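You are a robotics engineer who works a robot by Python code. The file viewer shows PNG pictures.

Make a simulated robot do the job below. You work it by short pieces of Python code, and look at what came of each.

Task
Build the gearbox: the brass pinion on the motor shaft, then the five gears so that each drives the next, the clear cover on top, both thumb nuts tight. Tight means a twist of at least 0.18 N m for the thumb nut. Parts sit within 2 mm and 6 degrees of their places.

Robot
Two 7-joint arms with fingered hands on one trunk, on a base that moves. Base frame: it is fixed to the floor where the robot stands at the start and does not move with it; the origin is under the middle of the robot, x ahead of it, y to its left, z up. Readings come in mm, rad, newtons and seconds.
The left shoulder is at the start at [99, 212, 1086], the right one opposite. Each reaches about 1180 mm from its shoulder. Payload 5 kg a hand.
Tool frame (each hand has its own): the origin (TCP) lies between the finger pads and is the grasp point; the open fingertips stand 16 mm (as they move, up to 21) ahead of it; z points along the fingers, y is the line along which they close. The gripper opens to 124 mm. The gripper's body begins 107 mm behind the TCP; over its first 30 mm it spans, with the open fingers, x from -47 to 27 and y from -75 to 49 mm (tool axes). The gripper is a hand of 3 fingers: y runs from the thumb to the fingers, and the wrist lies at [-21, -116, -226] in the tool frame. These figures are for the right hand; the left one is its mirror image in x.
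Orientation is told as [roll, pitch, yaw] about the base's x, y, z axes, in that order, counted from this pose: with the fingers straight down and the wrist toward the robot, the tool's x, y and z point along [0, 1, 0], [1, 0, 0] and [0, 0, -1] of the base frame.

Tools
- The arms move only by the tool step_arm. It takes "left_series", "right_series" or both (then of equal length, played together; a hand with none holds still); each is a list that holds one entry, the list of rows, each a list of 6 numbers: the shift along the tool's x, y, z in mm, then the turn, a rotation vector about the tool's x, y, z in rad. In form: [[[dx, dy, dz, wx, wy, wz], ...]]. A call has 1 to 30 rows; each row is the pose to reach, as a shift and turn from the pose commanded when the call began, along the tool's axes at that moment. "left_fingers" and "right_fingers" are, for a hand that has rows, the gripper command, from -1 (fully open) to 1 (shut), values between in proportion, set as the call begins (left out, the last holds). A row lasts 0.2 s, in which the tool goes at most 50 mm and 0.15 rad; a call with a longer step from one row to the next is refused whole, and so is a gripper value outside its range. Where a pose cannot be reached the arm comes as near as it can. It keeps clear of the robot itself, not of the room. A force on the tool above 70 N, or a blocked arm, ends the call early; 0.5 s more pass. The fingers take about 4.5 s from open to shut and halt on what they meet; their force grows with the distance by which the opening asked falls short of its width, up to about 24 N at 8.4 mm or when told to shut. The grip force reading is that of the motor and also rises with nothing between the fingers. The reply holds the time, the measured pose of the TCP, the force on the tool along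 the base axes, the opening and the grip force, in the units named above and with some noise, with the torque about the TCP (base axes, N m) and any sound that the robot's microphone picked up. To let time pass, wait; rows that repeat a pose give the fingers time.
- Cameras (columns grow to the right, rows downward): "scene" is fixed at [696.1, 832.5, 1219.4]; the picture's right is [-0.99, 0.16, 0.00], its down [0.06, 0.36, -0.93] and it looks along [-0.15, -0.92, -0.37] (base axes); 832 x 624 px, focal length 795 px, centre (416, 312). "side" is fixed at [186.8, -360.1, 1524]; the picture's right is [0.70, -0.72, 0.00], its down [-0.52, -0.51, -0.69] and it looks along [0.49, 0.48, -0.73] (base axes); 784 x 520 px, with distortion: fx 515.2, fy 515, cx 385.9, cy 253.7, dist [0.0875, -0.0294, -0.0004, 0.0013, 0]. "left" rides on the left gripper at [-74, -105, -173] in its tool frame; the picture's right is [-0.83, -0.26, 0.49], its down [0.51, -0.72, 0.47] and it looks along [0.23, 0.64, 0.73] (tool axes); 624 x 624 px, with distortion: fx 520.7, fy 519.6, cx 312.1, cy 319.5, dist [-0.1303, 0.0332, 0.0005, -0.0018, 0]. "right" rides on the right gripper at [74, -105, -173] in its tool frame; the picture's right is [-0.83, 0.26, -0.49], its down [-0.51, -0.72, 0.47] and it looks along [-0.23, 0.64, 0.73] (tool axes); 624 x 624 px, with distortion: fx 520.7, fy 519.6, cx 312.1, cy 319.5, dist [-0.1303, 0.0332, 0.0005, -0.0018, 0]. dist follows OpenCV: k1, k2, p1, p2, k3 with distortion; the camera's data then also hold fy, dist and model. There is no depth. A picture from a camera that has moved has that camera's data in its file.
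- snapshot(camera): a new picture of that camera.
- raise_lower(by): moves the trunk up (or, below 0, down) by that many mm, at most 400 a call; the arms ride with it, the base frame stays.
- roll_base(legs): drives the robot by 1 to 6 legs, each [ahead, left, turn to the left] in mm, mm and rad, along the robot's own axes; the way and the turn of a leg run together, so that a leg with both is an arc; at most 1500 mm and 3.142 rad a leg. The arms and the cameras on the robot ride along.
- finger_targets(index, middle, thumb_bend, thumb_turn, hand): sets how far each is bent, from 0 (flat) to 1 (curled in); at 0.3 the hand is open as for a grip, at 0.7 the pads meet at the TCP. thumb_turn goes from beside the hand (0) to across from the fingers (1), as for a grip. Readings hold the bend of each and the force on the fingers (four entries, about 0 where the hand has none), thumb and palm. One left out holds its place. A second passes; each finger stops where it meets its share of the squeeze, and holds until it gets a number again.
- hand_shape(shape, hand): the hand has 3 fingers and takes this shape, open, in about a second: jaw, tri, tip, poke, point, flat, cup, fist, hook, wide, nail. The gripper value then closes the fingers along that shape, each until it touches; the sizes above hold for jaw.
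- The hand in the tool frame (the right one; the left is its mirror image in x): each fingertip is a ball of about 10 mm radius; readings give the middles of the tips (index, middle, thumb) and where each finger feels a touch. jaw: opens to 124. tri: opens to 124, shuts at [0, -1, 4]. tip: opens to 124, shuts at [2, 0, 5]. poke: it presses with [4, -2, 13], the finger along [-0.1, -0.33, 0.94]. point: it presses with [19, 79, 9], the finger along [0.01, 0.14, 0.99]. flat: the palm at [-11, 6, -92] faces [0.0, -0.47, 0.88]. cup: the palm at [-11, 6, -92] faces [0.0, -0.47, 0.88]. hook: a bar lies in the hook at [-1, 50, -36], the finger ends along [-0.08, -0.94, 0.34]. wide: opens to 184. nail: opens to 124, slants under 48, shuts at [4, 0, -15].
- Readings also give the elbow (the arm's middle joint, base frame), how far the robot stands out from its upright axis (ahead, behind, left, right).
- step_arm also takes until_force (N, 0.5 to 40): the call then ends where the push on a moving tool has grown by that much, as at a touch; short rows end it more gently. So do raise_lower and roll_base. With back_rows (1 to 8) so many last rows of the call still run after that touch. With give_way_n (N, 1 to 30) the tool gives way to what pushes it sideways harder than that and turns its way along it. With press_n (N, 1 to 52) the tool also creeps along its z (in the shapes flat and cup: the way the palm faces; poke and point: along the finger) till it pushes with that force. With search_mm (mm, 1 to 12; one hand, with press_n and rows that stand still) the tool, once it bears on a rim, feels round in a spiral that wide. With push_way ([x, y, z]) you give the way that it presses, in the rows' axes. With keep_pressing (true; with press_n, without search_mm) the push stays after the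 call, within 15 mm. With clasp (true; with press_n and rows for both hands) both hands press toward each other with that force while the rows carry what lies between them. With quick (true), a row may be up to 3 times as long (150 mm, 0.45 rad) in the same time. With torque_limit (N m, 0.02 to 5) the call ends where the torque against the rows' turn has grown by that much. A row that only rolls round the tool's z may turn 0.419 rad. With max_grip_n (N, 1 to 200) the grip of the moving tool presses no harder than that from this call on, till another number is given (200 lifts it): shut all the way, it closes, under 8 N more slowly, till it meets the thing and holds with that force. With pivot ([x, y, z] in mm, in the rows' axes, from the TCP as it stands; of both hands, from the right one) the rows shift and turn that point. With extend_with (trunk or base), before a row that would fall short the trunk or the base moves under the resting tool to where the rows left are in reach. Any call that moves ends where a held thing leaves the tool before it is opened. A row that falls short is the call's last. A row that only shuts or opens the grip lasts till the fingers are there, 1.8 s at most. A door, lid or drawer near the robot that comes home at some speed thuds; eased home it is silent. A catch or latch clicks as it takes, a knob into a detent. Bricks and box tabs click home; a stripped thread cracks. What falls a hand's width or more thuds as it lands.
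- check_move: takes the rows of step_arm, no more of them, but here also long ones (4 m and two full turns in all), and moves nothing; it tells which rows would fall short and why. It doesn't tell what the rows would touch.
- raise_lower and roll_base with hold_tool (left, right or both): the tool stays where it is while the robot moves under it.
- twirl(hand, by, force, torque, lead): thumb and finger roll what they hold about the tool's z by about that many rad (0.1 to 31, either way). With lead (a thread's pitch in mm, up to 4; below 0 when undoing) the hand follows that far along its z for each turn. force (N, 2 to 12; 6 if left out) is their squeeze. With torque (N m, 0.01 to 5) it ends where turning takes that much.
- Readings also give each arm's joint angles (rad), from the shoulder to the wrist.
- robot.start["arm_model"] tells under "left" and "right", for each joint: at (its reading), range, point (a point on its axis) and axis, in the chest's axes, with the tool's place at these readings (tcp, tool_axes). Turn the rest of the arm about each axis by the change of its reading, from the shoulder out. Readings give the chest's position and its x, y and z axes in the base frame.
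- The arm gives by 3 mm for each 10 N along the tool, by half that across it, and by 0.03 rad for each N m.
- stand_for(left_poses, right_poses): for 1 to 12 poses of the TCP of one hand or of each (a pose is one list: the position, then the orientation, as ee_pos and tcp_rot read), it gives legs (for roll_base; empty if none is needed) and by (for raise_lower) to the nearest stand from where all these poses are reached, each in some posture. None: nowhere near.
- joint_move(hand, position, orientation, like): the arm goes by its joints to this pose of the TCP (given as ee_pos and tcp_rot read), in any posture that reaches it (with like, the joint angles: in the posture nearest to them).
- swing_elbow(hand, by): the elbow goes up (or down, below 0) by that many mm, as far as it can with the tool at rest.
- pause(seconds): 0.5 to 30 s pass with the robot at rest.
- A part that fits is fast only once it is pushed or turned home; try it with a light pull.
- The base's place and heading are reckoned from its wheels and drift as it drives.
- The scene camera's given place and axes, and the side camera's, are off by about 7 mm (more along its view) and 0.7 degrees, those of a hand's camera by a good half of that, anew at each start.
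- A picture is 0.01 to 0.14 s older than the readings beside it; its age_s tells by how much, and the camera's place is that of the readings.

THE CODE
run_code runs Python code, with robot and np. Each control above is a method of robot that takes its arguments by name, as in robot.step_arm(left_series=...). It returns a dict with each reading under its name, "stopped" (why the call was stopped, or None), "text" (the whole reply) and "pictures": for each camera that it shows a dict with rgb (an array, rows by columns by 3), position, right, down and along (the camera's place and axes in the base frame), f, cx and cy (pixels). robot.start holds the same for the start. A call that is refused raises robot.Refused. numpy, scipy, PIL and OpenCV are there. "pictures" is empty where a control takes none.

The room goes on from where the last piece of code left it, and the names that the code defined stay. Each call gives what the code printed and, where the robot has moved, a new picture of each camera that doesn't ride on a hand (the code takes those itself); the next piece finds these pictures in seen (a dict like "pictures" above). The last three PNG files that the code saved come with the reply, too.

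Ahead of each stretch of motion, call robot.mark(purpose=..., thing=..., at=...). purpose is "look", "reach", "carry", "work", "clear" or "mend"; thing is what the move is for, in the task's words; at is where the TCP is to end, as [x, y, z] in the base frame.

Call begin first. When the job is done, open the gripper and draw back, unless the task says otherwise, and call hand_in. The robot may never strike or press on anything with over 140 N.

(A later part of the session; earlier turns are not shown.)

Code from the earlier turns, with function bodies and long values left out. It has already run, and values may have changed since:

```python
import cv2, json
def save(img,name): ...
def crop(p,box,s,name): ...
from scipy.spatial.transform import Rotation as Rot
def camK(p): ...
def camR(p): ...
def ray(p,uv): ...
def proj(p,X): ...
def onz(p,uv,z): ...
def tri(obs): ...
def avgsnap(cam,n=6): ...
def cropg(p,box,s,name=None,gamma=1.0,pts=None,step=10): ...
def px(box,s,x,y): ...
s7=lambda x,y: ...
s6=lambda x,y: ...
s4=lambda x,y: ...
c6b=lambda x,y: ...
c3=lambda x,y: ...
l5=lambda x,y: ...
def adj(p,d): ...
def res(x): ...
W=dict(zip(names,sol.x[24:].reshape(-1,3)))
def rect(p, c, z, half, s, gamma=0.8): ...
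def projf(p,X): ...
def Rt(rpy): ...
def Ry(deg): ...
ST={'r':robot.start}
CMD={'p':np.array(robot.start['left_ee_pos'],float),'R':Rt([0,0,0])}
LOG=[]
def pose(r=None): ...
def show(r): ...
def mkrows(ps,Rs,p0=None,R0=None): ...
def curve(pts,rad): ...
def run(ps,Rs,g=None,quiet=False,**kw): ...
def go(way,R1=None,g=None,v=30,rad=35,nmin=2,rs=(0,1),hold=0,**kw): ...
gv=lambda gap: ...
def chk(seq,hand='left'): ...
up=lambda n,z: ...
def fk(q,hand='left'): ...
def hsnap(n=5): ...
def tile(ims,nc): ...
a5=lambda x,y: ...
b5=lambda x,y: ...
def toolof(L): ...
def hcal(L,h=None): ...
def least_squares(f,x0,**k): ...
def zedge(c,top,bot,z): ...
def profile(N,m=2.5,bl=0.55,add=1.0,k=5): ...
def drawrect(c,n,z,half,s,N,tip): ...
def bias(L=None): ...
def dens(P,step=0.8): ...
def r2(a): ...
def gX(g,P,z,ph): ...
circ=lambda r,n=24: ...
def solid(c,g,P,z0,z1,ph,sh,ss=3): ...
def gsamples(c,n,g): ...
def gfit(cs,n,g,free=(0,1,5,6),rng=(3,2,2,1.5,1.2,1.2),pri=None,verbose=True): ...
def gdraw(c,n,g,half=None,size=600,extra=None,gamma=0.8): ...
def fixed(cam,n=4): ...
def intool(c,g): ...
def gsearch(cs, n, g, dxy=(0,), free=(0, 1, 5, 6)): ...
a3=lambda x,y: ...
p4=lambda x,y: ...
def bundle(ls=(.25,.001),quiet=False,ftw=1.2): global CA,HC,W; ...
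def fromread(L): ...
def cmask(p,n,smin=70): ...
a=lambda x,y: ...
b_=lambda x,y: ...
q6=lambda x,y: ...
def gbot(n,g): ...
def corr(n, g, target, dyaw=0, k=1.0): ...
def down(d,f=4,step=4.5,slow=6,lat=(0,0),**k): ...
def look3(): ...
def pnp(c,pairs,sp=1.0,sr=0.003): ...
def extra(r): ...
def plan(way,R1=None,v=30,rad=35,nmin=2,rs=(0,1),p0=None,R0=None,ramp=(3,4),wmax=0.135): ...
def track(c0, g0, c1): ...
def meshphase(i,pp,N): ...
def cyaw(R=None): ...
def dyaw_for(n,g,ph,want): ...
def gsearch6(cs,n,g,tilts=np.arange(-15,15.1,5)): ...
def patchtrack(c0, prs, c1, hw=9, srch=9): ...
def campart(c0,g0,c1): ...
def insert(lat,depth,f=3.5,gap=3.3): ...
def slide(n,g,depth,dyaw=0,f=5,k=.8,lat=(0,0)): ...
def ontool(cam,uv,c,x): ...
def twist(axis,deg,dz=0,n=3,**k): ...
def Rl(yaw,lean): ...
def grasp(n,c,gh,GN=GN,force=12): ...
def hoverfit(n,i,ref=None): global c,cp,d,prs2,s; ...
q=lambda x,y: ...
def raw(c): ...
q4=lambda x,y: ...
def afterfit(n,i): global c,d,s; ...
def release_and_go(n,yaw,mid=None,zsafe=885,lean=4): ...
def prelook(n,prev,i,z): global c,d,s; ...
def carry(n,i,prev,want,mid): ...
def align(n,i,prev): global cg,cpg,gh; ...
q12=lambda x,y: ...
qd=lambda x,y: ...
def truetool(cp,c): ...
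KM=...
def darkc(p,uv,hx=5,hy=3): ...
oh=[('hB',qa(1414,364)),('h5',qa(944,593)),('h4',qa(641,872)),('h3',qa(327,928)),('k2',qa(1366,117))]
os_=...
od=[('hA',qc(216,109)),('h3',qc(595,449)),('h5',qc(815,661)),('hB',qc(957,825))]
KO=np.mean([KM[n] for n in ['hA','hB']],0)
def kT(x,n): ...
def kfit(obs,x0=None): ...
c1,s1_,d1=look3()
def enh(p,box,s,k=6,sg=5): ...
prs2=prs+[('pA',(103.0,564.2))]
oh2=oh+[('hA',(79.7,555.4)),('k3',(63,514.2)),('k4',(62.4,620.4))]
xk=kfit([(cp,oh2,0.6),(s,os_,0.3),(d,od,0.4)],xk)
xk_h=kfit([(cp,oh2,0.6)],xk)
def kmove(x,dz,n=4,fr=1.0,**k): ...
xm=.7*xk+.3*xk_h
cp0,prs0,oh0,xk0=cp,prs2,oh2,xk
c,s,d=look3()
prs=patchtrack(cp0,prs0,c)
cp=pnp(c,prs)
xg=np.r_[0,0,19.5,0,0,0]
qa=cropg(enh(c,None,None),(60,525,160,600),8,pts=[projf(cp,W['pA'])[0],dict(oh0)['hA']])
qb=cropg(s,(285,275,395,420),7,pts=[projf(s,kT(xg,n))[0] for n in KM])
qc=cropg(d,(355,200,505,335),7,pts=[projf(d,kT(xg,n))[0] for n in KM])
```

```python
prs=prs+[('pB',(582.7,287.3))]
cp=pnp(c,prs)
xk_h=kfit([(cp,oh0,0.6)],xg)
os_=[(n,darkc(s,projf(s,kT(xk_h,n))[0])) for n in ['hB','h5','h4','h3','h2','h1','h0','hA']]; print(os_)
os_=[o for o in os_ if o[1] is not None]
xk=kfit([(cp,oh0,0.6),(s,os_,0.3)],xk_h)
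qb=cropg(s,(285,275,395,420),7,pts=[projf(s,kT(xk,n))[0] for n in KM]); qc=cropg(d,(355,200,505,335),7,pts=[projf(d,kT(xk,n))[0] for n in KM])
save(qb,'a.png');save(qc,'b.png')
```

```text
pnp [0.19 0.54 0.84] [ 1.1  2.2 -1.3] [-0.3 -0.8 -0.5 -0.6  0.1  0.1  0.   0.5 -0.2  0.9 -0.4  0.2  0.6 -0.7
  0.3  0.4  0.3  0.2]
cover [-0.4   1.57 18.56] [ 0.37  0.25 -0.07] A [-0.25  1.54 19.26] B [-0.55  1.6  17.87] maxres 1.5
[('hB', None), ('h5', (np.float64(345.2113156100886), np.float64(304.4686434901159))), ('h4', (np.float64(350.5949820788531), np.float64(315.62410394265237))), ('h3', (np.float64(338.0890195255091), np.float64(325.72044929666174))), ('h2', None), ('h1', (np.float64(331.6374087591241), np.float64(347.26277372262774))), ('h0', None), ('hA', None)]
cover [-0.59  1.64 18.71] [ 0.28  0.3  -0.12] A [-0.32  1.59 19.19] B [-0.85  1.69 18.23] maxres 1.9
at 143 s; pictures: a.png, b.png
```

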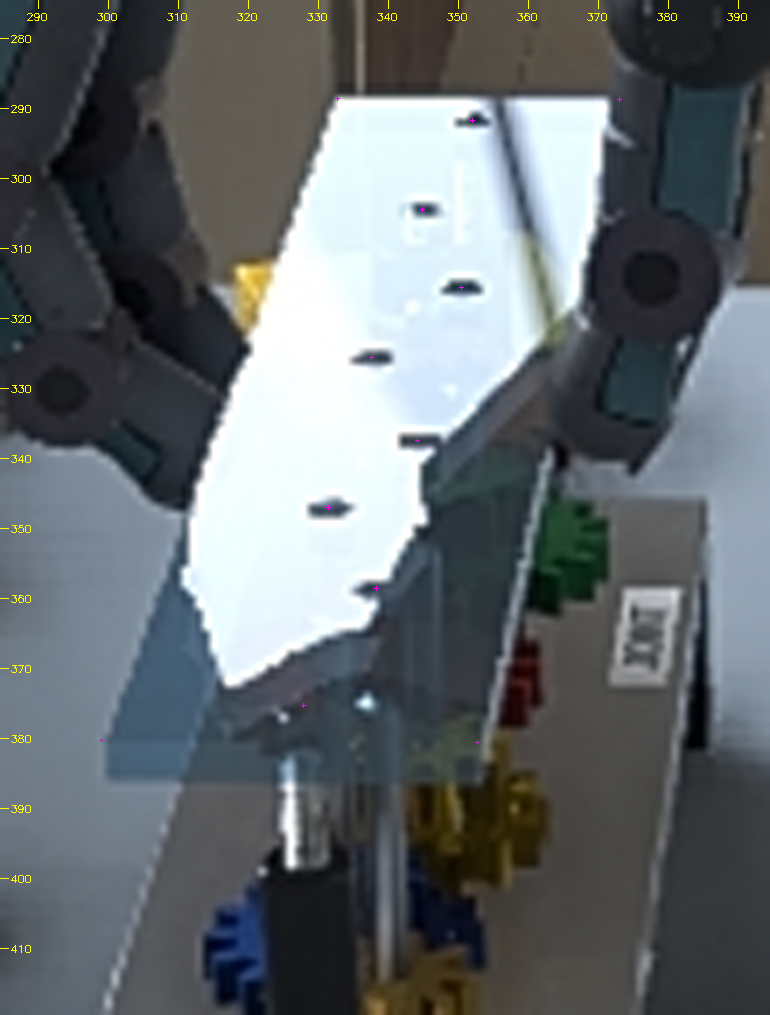

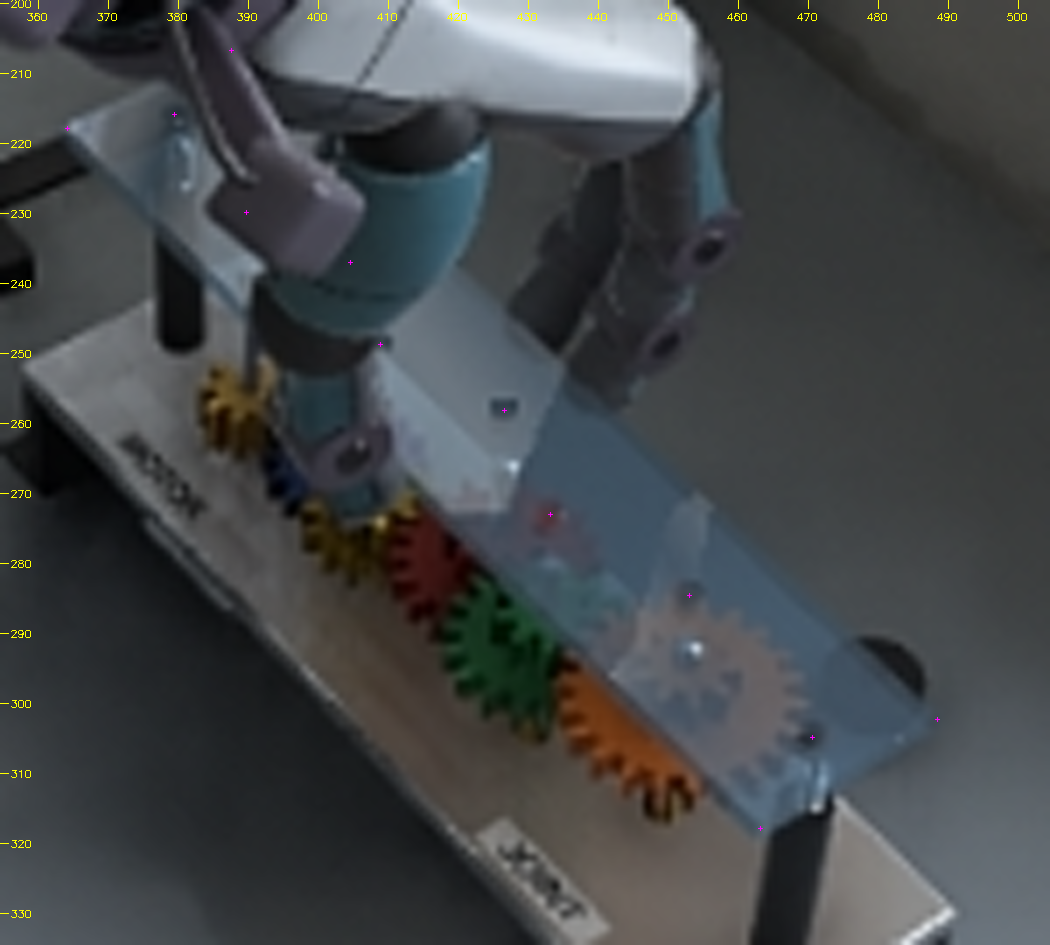

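```python
print(CMD['p'])
M=KO+xk[:3]; ps=[];Rs=[]
for a,z in [(.5,.1),(1,.4),(1,1.0),(1,2.0),(1,3.3),(1,5),(1,7),(1,8.8),(1,9.8)]:
    Q=Rot.from_rotvec(-np.radians([.3,.2,-.1])*a).as_matrix(); ps.append(M+Q@(CMD['p']-M)+a*np.array([.5,-1.55,0])-[0,0,z]); Rs.append(Q@CMD['R'])
r=run(ps,Rs,until_force=3.5); extra(r)
def kmeas(zg):
    global c,s,d,cp,prs,xk,os_,cp0,prs0
    cp0,prs0=cp,prs
    c,s,d=look3()
    prs=patchtrack(cp0,prs0,c); cp=pnp(c,prs)
    xk_h=kfit([(cp,oh0,0.6)],np.r_[0,0,zg,0,0,0])
    os_=[(n,darkc(s,projf(s,kT(xk_h,n))[0])) for n in ['hB','h5','h4','h3','h2','h1','h0','hA']]
    os_=[o for o in os_ if o[1] is not None]; print([o[0] for o in os_])
    xk=kfit([(cp,oh0,0.6),(s,os_,0.3)],xk_h)
    qa=cropg(enh(c,None,None),(60,525,160,600),6,pts=[projf(cp,W['pA'])[0],dict(oh0)['hA']])
    qb=cropg(s,(285,275,395,420),5,pts=[projf(s,kT(xk,n))[0] for n in KM])
    save(tile([qa,qb],2),'a.png')
    cropg(c,(225,190,624,520),4,'b.png',pts=[projf(cp,W[n])[0] for n,_ in prs2]+[uv for n,uv in oh0])
kmeas(9)
```

```text
[646.95227423   3.07315598 881.58422279]
t 145.7 stop None pos [647.1, 0.4, 872.0] rot [ -0.86  -0.34 -10.54] F [-0.1, -1.4, -1.7] T [0.0, -0.02, 0.0] gap 45.7 grip 17.9 ff [10.7, 4.8, 0.0, 0.0, 15.7, 0.1] tips [[-7.6, 32.0, 4.9], [15.3, 31.6, 4.4], [-1.0, -34.7, 3.3]]
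[]
tracked ['j0', 'j1', 'j2', 'j3']
pnp [-0.18  0.22 -0.01] [ 1.1  0.2 -3.3] [ 0.2  0.  -0.   0.4 -0.5  0.2  0.4 -0.7]
cover [ 0.05 -0.46  8.84] [-0.04 -0.23 -0.14] A [ 0.34 -0.51  8.84] B [-0.24 -0.41  8.84] maxres 1.5
['h5', 'h4', 'h1']
cover [-0.07 -0.49  8.99] [-0.03 -0.29 -0.14] A [ 0.24 -0.55  9.03] B [-0.37 -0.44  8.95] maxres 1.9
at 146 s; pictures: scene, side, a.png, b.png
```

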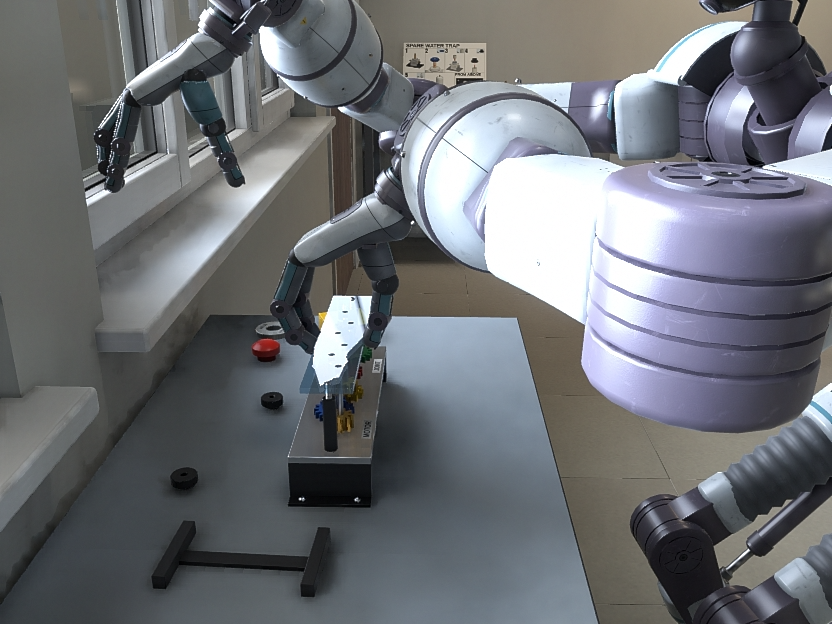

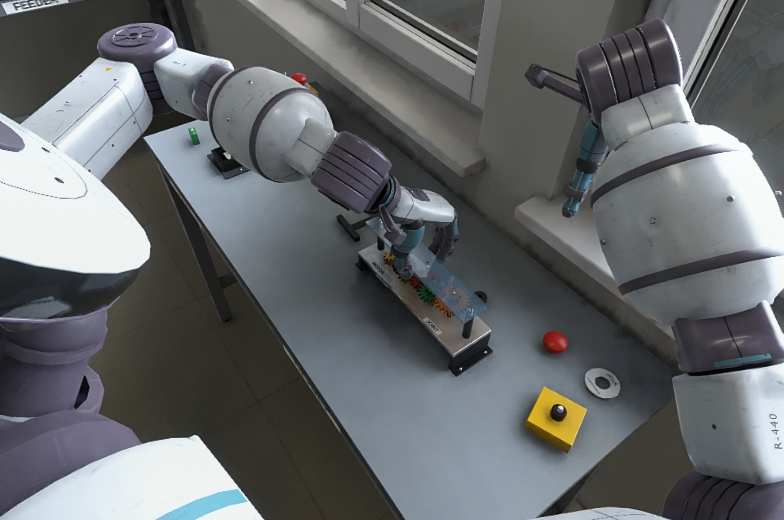

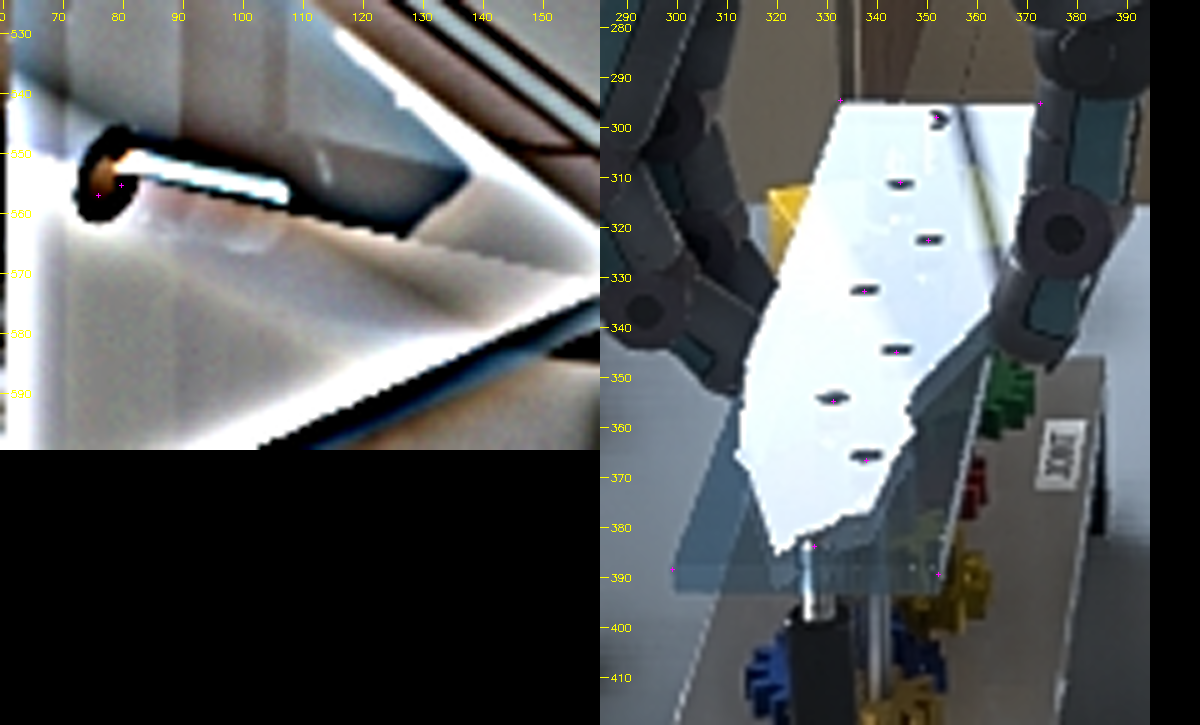

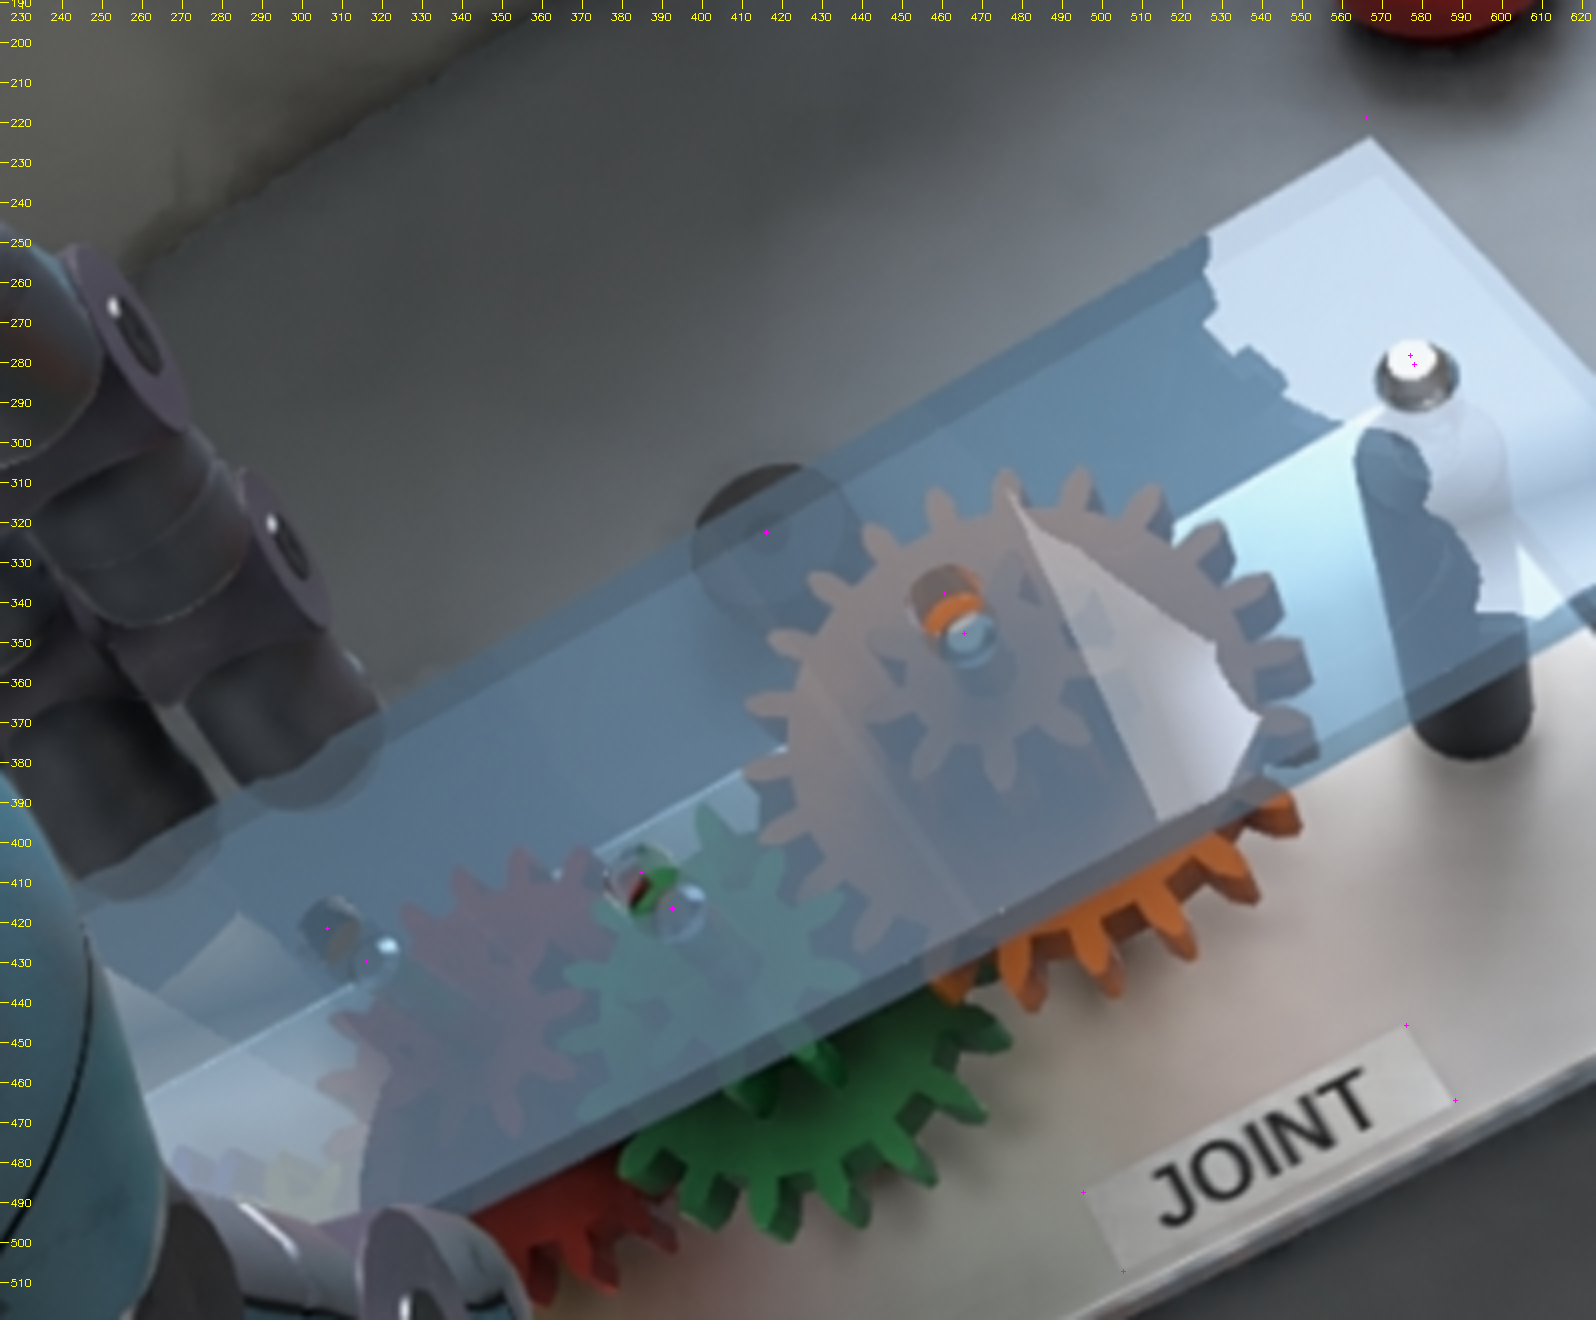

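```python
zs=[.8,2,3.3,4.8,6.3,7.8,9,10,11,12]
r=run([CMD['p']+[0,.2*min(1,z/2),-z] for z in zs],[CMD['R']]*len(zs),until_force=6); extra(r)
c,s,d=look3()
xs=np.zeros(6)
os_=[(n,darkc(s,projf(s,kT(xs,n))[0])) for n in ['h5','h4','h3','h2','h1','h0']]
for n,uv in os_:
    if uv: print(n,np.round(np.array(uv)-projf(s,KM[n])[0],2))
qb=cropg(s,(285,275,395,420),6,pts=[projf(s,KM[n])[0] for n in KM]); qc=cropg(d,(355,200,505,335),6,pts=[projf(d,KM[n])[0] for n in KM])
save(tile([qb,qc],2),'a.png')
cropg(c,(225,190,624,520),4,'b.png')
```

```text
t 147.9 stop None pos [647.4, 0.1, 863.1] rot [ -0.86  -0.4  -10.37] F [-0.1, 0.7, 3.8] T [-0.01, -0.03, 0.12] gap 45.6 grip 18.0 ff [11.6, 4.9, 0.0, 0.0, 17.2, 0.0] tips [[-9.0, 31.1, 4.9], [15.3, 31.6, 4.4], [-0.2, -34.5, 3.1]]
[]
h5 [1.12 0.19]
h4 [0.88 0.13]
h3 [1.1 0.1]
h1 [0.4  0.13]
at 148 s; pictures: scene, side, a.png, b.png
```

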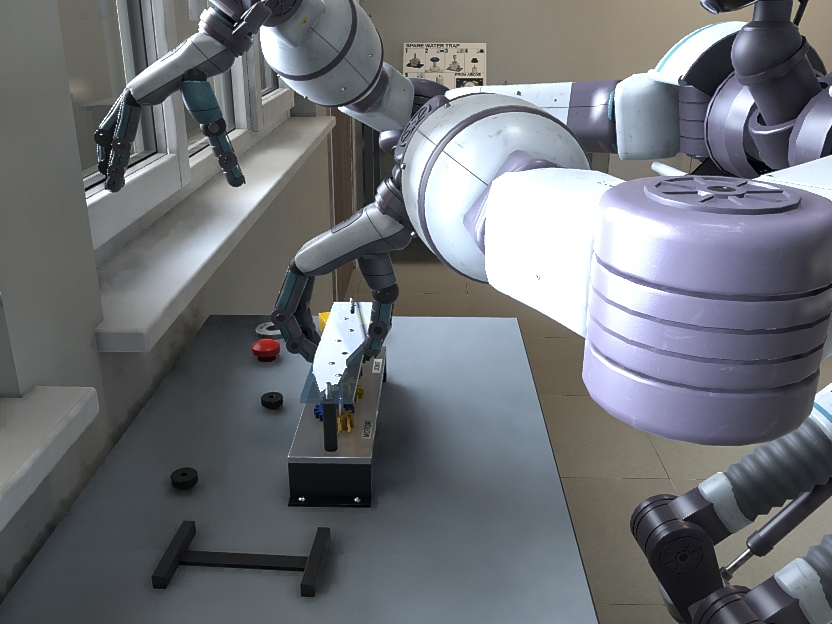

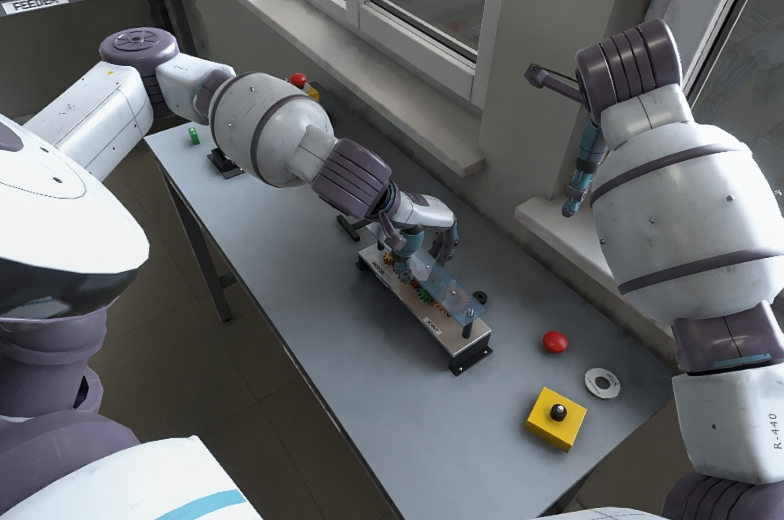

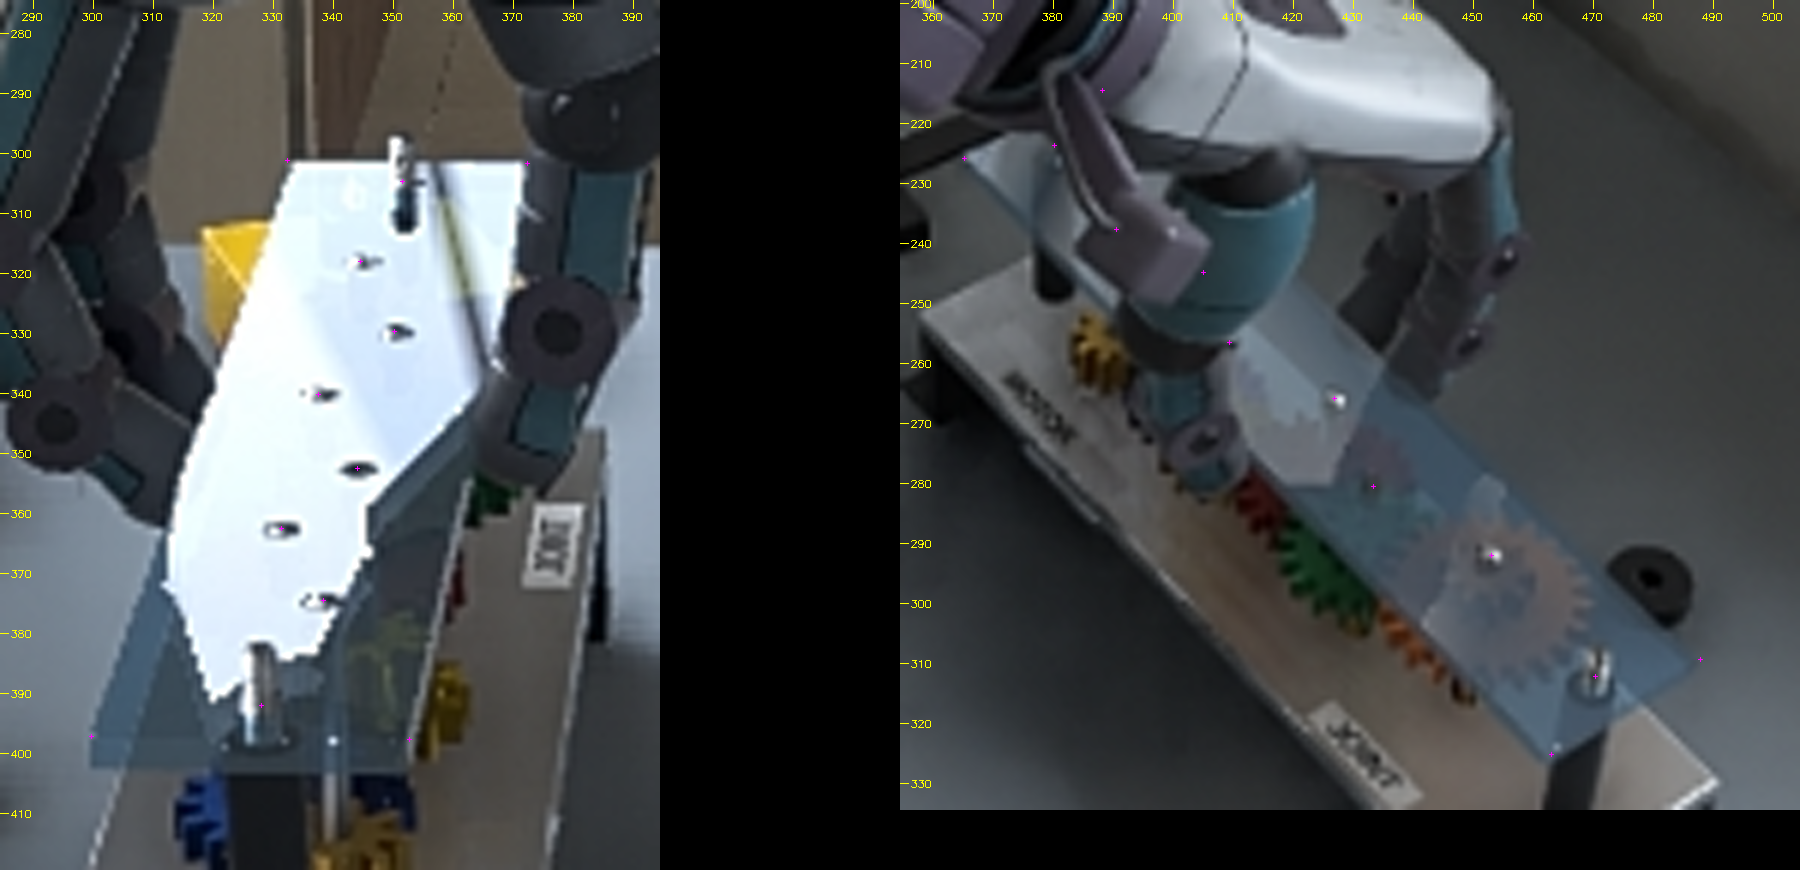

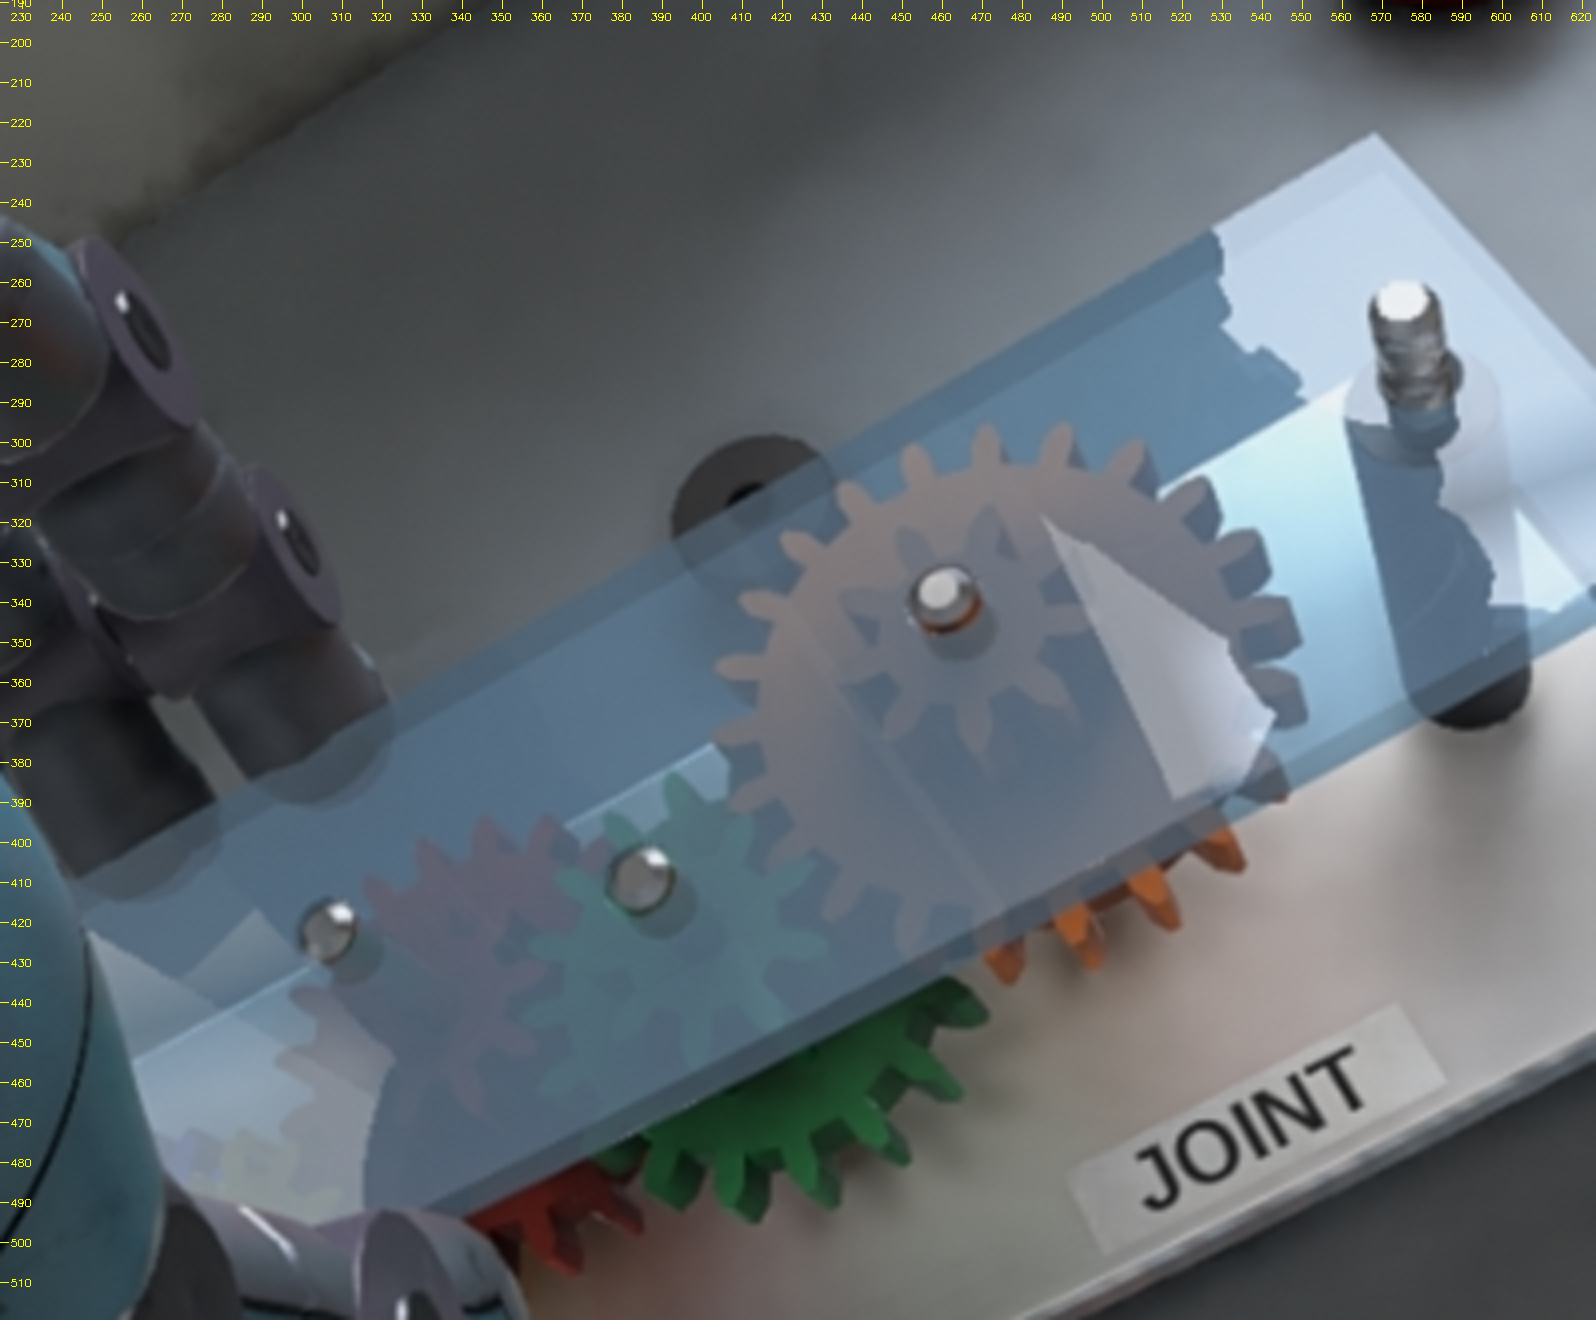

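```python
for l in LOG:
    if l.get('left_shape')=='nail': print(l['time_s'],l['left_finger_gap'],l['left_fingertips'],l.get('left_touch'),l['left_finger forces'][0],l['left_finger forces'][4])
def circ(C,r,n=24): a=np.linspace(0,2*np.pi,n,endpoint=False); return np.array(C)+np.c_[r*np.cos(a),r*np.sin(a),0*a]
ims=[]
for n,cam in [('nut1',s),('nut2',s),('nut2',d)]:
    u,v=np.round(projf(cam,W[n]-[0,0,5])[0]).astype(int)
    ims.append(cropg(cam,(u-22,v-20,u+22,v+20),12,gamma=.5))
for n,cam in [('nut1',s),('nut2',s),('nut2',d)]:
    u,v=np.round(projf(cam,W[n]-[0,0,5])[0]).astype(int)
    ims.append(cropg(cam,(u-22,v-20,u+22,v+20),12,gamma=.5,pts=np.r_[projf(cam,circ(W[n],13)),projf(cam,W[n]),projf(cam,circ(W[n]-[0,0,9],13))]))
save(tile(ims,3),'a.png'); print(W['nut1'],W['nut2'])
```

```text
40.3 34.9 [[-4.2, 26.4, -14.7], [13.4, -3.4, -56.9], [-3.2, -27.5, -16.8]] None 0.0 0.0
42.1 30.6 [[-3.6, 24.7, -14.7], [13.4, -3.4, -56.9], [-3.6, -26.4, -15.5]] None 0.1 0.0
43.7 29.1 [[-3.9, 25.1, -14.0], [13.4, -3.4, -56.9], [-3.6, -26.4, -15.5]] [[-5.4, 18.8, -5.2], None, None] 1.8 0.0
46.0 20.8 [[-4.5, 20.4, -13.9], [12.5, -4.8, -68.9], [-3.7, -22.3, -17.3]] [[-6.6, 13.6, -5.0], None, [-5.4, -14.6, -11.3]] 9.4 9.7
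47.2 20.7 [[-4.5, 20.4, -13.9], [13.3, -4.1, -70.2], [-3.7, -22.3, -17.3]] [[-8.1, 14.1, -4.2], None, [-6.7, -15.4, -10.3]] 10.0 10.8
49.2 20.4 [[-4.5, 20.4, -13.9], [12.7, -3.4, -70.8], [-3.7, -22.3, -17.3]] [[-6.7, 13.6, -3.8], None, [-6.3, -14.2, -10.6]] 9.8 10.3
52.3 16.8 [[-4.7, 17.3, -15.3], [12.7, -3.4, -70.8], [-4.2, -20.9, -15.5]] [[-4.4, 10.8, -7.9], None, [-5.9, -13.5, -7.3]] 8.7 8.0
53.5 16.5 [[-4.7, 17.3, -15.3], [12.7, -3.4, -70.8], [-4.2, -20.9, -15.5]] [[-4.3, 9.7, -7.9], None, [-5.8, -14.4, -7.8]] 8.7 8.0
55.5 17.0 [[-4.7, 17.3, -15.3], [12.7, -3.4, -70.8], [-3.6, -21.2, -15.5]] [[-4.4, 10.1, -8.6], None, [-8.0, -14.4, -8.4]] 9.6 9.4
57.6 17.0 [[-4.7, 17.3, -15.3], [12.7, -3.4, -70.8], [-3.6, -21.2, -15.5]] [[-3.8, 10.7, -8.9], None, [-7.6, -14.1, -8.7]] 9.7 9.3
60.7 16.9 [[-4.7, 17.3, -15.3], [12.7, -3.4, -70.8], [-3.0, -21.6, -15.9]] [[-4.6, 9.5, -8.1], None, [-8.5, -15.4, -6.5]] 8.9 11.1
61.6 16.9 [[-4.7, 17.3, -15.3], [12.7, -3.4, -70.8], [-3.0, -21.6, -15.9]] [[-3.7, 10.0, -8.8], None, [-8.5, -14.6, -7.1]] 8.6 10.3
63.0 29.4 [[-4.3, 24.5, -15.0], [13.1, -4.0, -59.4], [-2.7, -26.0, -15.6]] None 0.0 0.1
67.1 29.2 [[-4.3, 24.5, -15.0], [13.0, -5.2, -56.7], [-3.1, -25.2, -16.3]] None 0.0 0.0
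68.6 29.2 [[-4.3, 24.5, -15.0], [13.0, -5.2, -56.7], [-3.1, -25.2, -16.3]] None 0.1 0.0
70.1 17.4 [[-5.4, 17.3, -14.7], [13.1, -5.0, -67.3], [-3.0, -20.5, -16.7]] [[-3.3, 10.7, -10.1], None, [-6.8, -14.1, -10.0]] 9.5 9.1
73.7 16.4 [[-5.2, 16.2, -14.2], [12.0, -3.1, -70.5], [-2.4, -21.3, -16.3]] [[-5.7, 11.5, -11.0], None, [-5.3, -13.5, -10.3]] 5.6 5.4
74.8 16.4 [[-5.2, 16.2, -14.2], [12.0, -3.1, -70.5], [-2.4, -21.3, -16.3]] [[-5.1, 11.1, -11.4], None, [-5.2, -14.0, -9.8]] 5.7 5.5
78.5 16.4 [[-5.2, 16.2, -14.2], [12.0, -3.1, -70.5], [-2.4, -21.3, -16.3]] [[-5.0, 9.6, -10.7], None, [-5.7, -13.6, -10.7]] 5.5 5.2
83.7 29.5 [[-5.1, 24.3, -14.6], [12.9, -3.6, -57.6], [-3.2, -25.3, -15.7]] None 0.1 0.0
85.1 29.5 [[-5.1, 24.3, -14.6], [12.9, -3.6, -57.6], [-3.2, -25.3, -15.7]] None 0.0 0.1
86.7 15.7 [[-4.8, 17.0, -14.1], [12.1, -4.0, -66.0], [-3.3, -21.7, -15.7]] [[-4.9, 10.3, -9.2], None, [-7.7, -15.2, -8.9]] 10.8 10.6
90.7 14.4 [[-5.6, 15.6, -14.3], [13.3, -2.0, -71.0], [-3.3, -21.7, -15.7]] [[-5.6, 10.1, -10.3], None, [-7.6, -14.8, -9.2]] 10.7 10.2
91.9 14.4 [[-5.6, 15.6, -14.3], [13.3, -2.0, -71.0], [-3.3, -21.7, -15.7]] [[-5.9, 9.5, -9.5], None, [-7.7, -15.0, -8.3]] 10.7 10.4
95.3 14.3 [[-5.6, 15.6, -14.3], [13.3, -2.0, -71.0], [-3.3, -21.7, -15.7]] [[-5.8, 9.7, -10.3], None, [-7.8, -15.4, -7.2]] 10.6 10.2
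99.6 30.0 [[-4.7, 25.1, -13.8], [12.9, -6.1, -57.1], [-3.0, -25.8, -16.2]] None 0.1 0.0
101.3 30.0 [[-4.7, 25.1, -13.8], [12.9, -6.1, -57.1], [-3.0, -25.8, -16.2]] None 0.0 0.0
102.2 21.6 [[-4.6, 19.1, -15.6], [12.9, -6.1, -57.1], [-2.9, -21.5, -16.8]] [[-4.8, 10.7, -12.8], None, [-2.9, -13.7, -13.2]] 0.5 0.4
103.2 16.6 [[-5.2, 16.7, -13.7], [13.3, -4.0, -69.2], [-2.7, -21.2, -16.9]] [[-4.8, 11.2, -9.1], None, [-7.2, -14.2, -8.9]] 10.0 9.9
106.5 15.9 [[-5.2, 16.7, -13.7], [13.2, -3.2, -70.7], [-3.0, -21.7, -16.1]] [[-3.6, 9.5, -9.1], None, [-7.2, -14.5, -8.0]] 9.6 9.5
107.5 15.9 [[-5.2, 16.7, -13.7], [13.2, -3.2, -70.7], [-3.0, -21.7, -16.1]] [[-4.8, 9.9, -8.0], None, [-6.4, -15.0, -8.2]] 9.6 9.3
109.6 15.9 [[-5.2, 16.7, -13.7], [13.2, -3.2, -70.7], [-3.0, -21.7, -16.1]] [[-3.5, 9.9, -9.4], None, [-6.8, -14.7, -7.6]] 9.7 10.0
112.4 15.8 [[-5.2, 16.7, -13.7], [13.2, -3.2, -70.7], [-3.0, -21.7, -16.1]] [[-4.7, 10.2, -9.1], None, [-6.9, -14.7, -9.1]] 10.2 9.2
116.2 29.6 [[-4.0, 24.7, -14.2], [12.6, -4.2, -56.6], [-3.3, -25.3, -15.8]] None 0.0 0.0
117.7 29.6 [[-4.0, 24.7, -14.2], [12.6, -4.2, -56.6], [-3.3, -25.3, -15.8]] None 0.1 0.0
119.3 16.8 [[-5.2, 17.0, -13.2], [12.0, -3.8, -65.2], [-2.4, -21.0, -16.8]] [[-4.2, 10.9, -10.9], None, [-6.9, -13.8, -9.3]] 9.5 9.5
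122.4 14.8 [[-5.5, 17.0, -14.2], [11.7, -4.0, -71.5], [-3.4, -20.7, -16.3]] [[-5.1, 11.0, -8.2], None, [-7.9, -14.9, -7.9]] 10.6 10.1
123.3 14.8 [[-5.5, 17.0, -14.2], [11.7, -4.0, -71.5], [-3.4, -20.7, -16.3]] [[-5.0, 10.9, -9.4], None, [-7.7, -15.0, -7.9]] 10.5 10.1
126.3 14.6 [[-5.1, 16.9, -14.1], [12.0, -2.5, -71.0], [-3.4, -20.7, -16.3]] [[-5.2, 10.7, -9.0], None, [-7.4, -14.2, -9.3]] 10.9 10.1
131.3 32.7 [[-3.9, 26.6, -15.6], [13.3, -4.4, -56.7], [-2.0, -26.5, -15.7]] None 0.0 0.0
[821.07838771  93.92234536 765.57290331] [732.46579607 -70.88379988 765.57683322]
at 148 s; pictures: a.png
```

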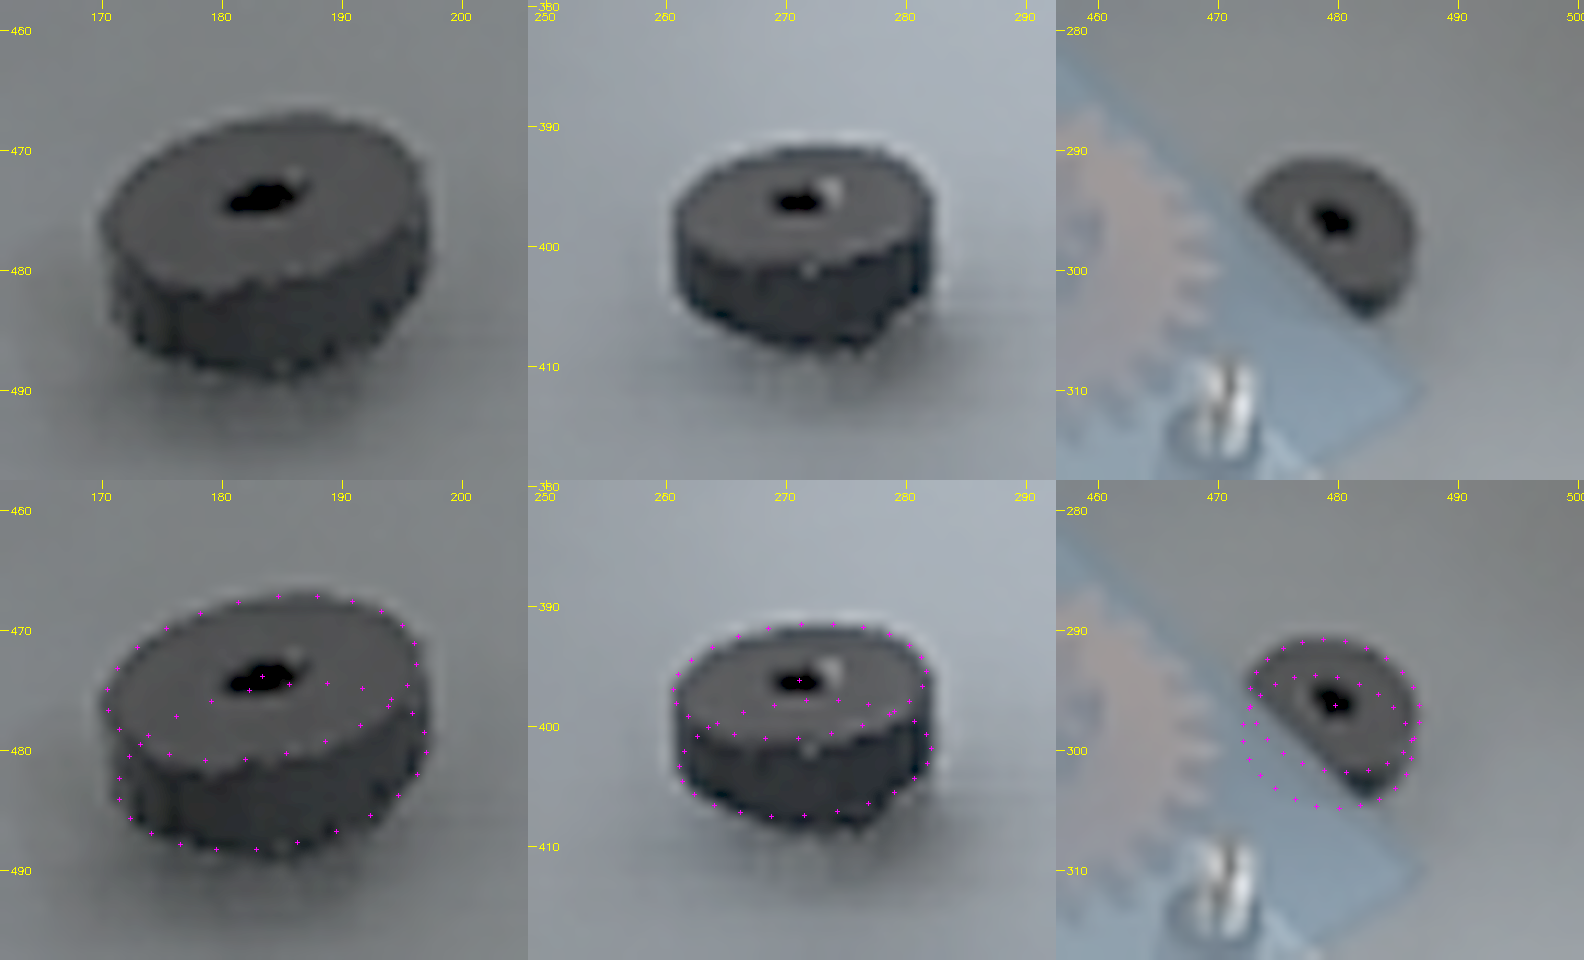

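```python
p=CMD['p'].copy()
robot.mark(purpose='clear',thing='clear cover',at=[float(p[0]),float(p[1]),897])
zs=[.7,1.4,2,3.5,8,16,25,32,36,897-p[2]]
r=run([p+[0,0,z] for z in zs],[CMD['R']]*len(zs),g=gv(90)); extra(r)
robot.mark(purpose='reach',thing='thumb nut',at=[734.5,-70.9,767])
r=robot.hand_shape(shape='tip',hand='left'); ST['r']=r; show(r); extra(r)
c,s,d=look3()
save(c['rgb'],'a.png')
qb=cropg(s,(285,275,395,420),6,pts=[projf(s,KM[n])[0] for n in KM]); qc=cropg(d,(355,200,505,335),6,pts=[projf(d,KM[n])[0] for n in KM])
save(tile([qb,qc],2),'b.png')
```

```text
t 152.6 stop None pos [647.2, -0.4, 898.3] rot [ -0.86  -0.34 -10.6 ] F [0.3, 0.6, 0.1] T [0.02, 0.01, -0.02] gap 88.9 grip 0.0 ff [0.0, 0.0, 0.1, 0.0, 0.1, 0.0] tips [[-8.9, 55.8, 5.1], [14.6, 55.2, 5.0], [-0.1, -55.9, 4.5]]
[]
t 153.4 stop None pos [647.1, -0.4, 898.1] rot [ -0.86  -0.34 -10.6 ] F [1.2, 1.1, 0.0] T [-0.02, -0.01, -0.03] gap 118.2 grip 0.1 ff [0.0, 0.0, 0.0, 0.0, 0.0, 0.1] tips [[0.3, 71.4, 2.9], [13.0, -4.6, -53.9], [0.6, -72.5, 1.8]]
[]
at 153 s; pictures: scene, side, a.png, b.png
```

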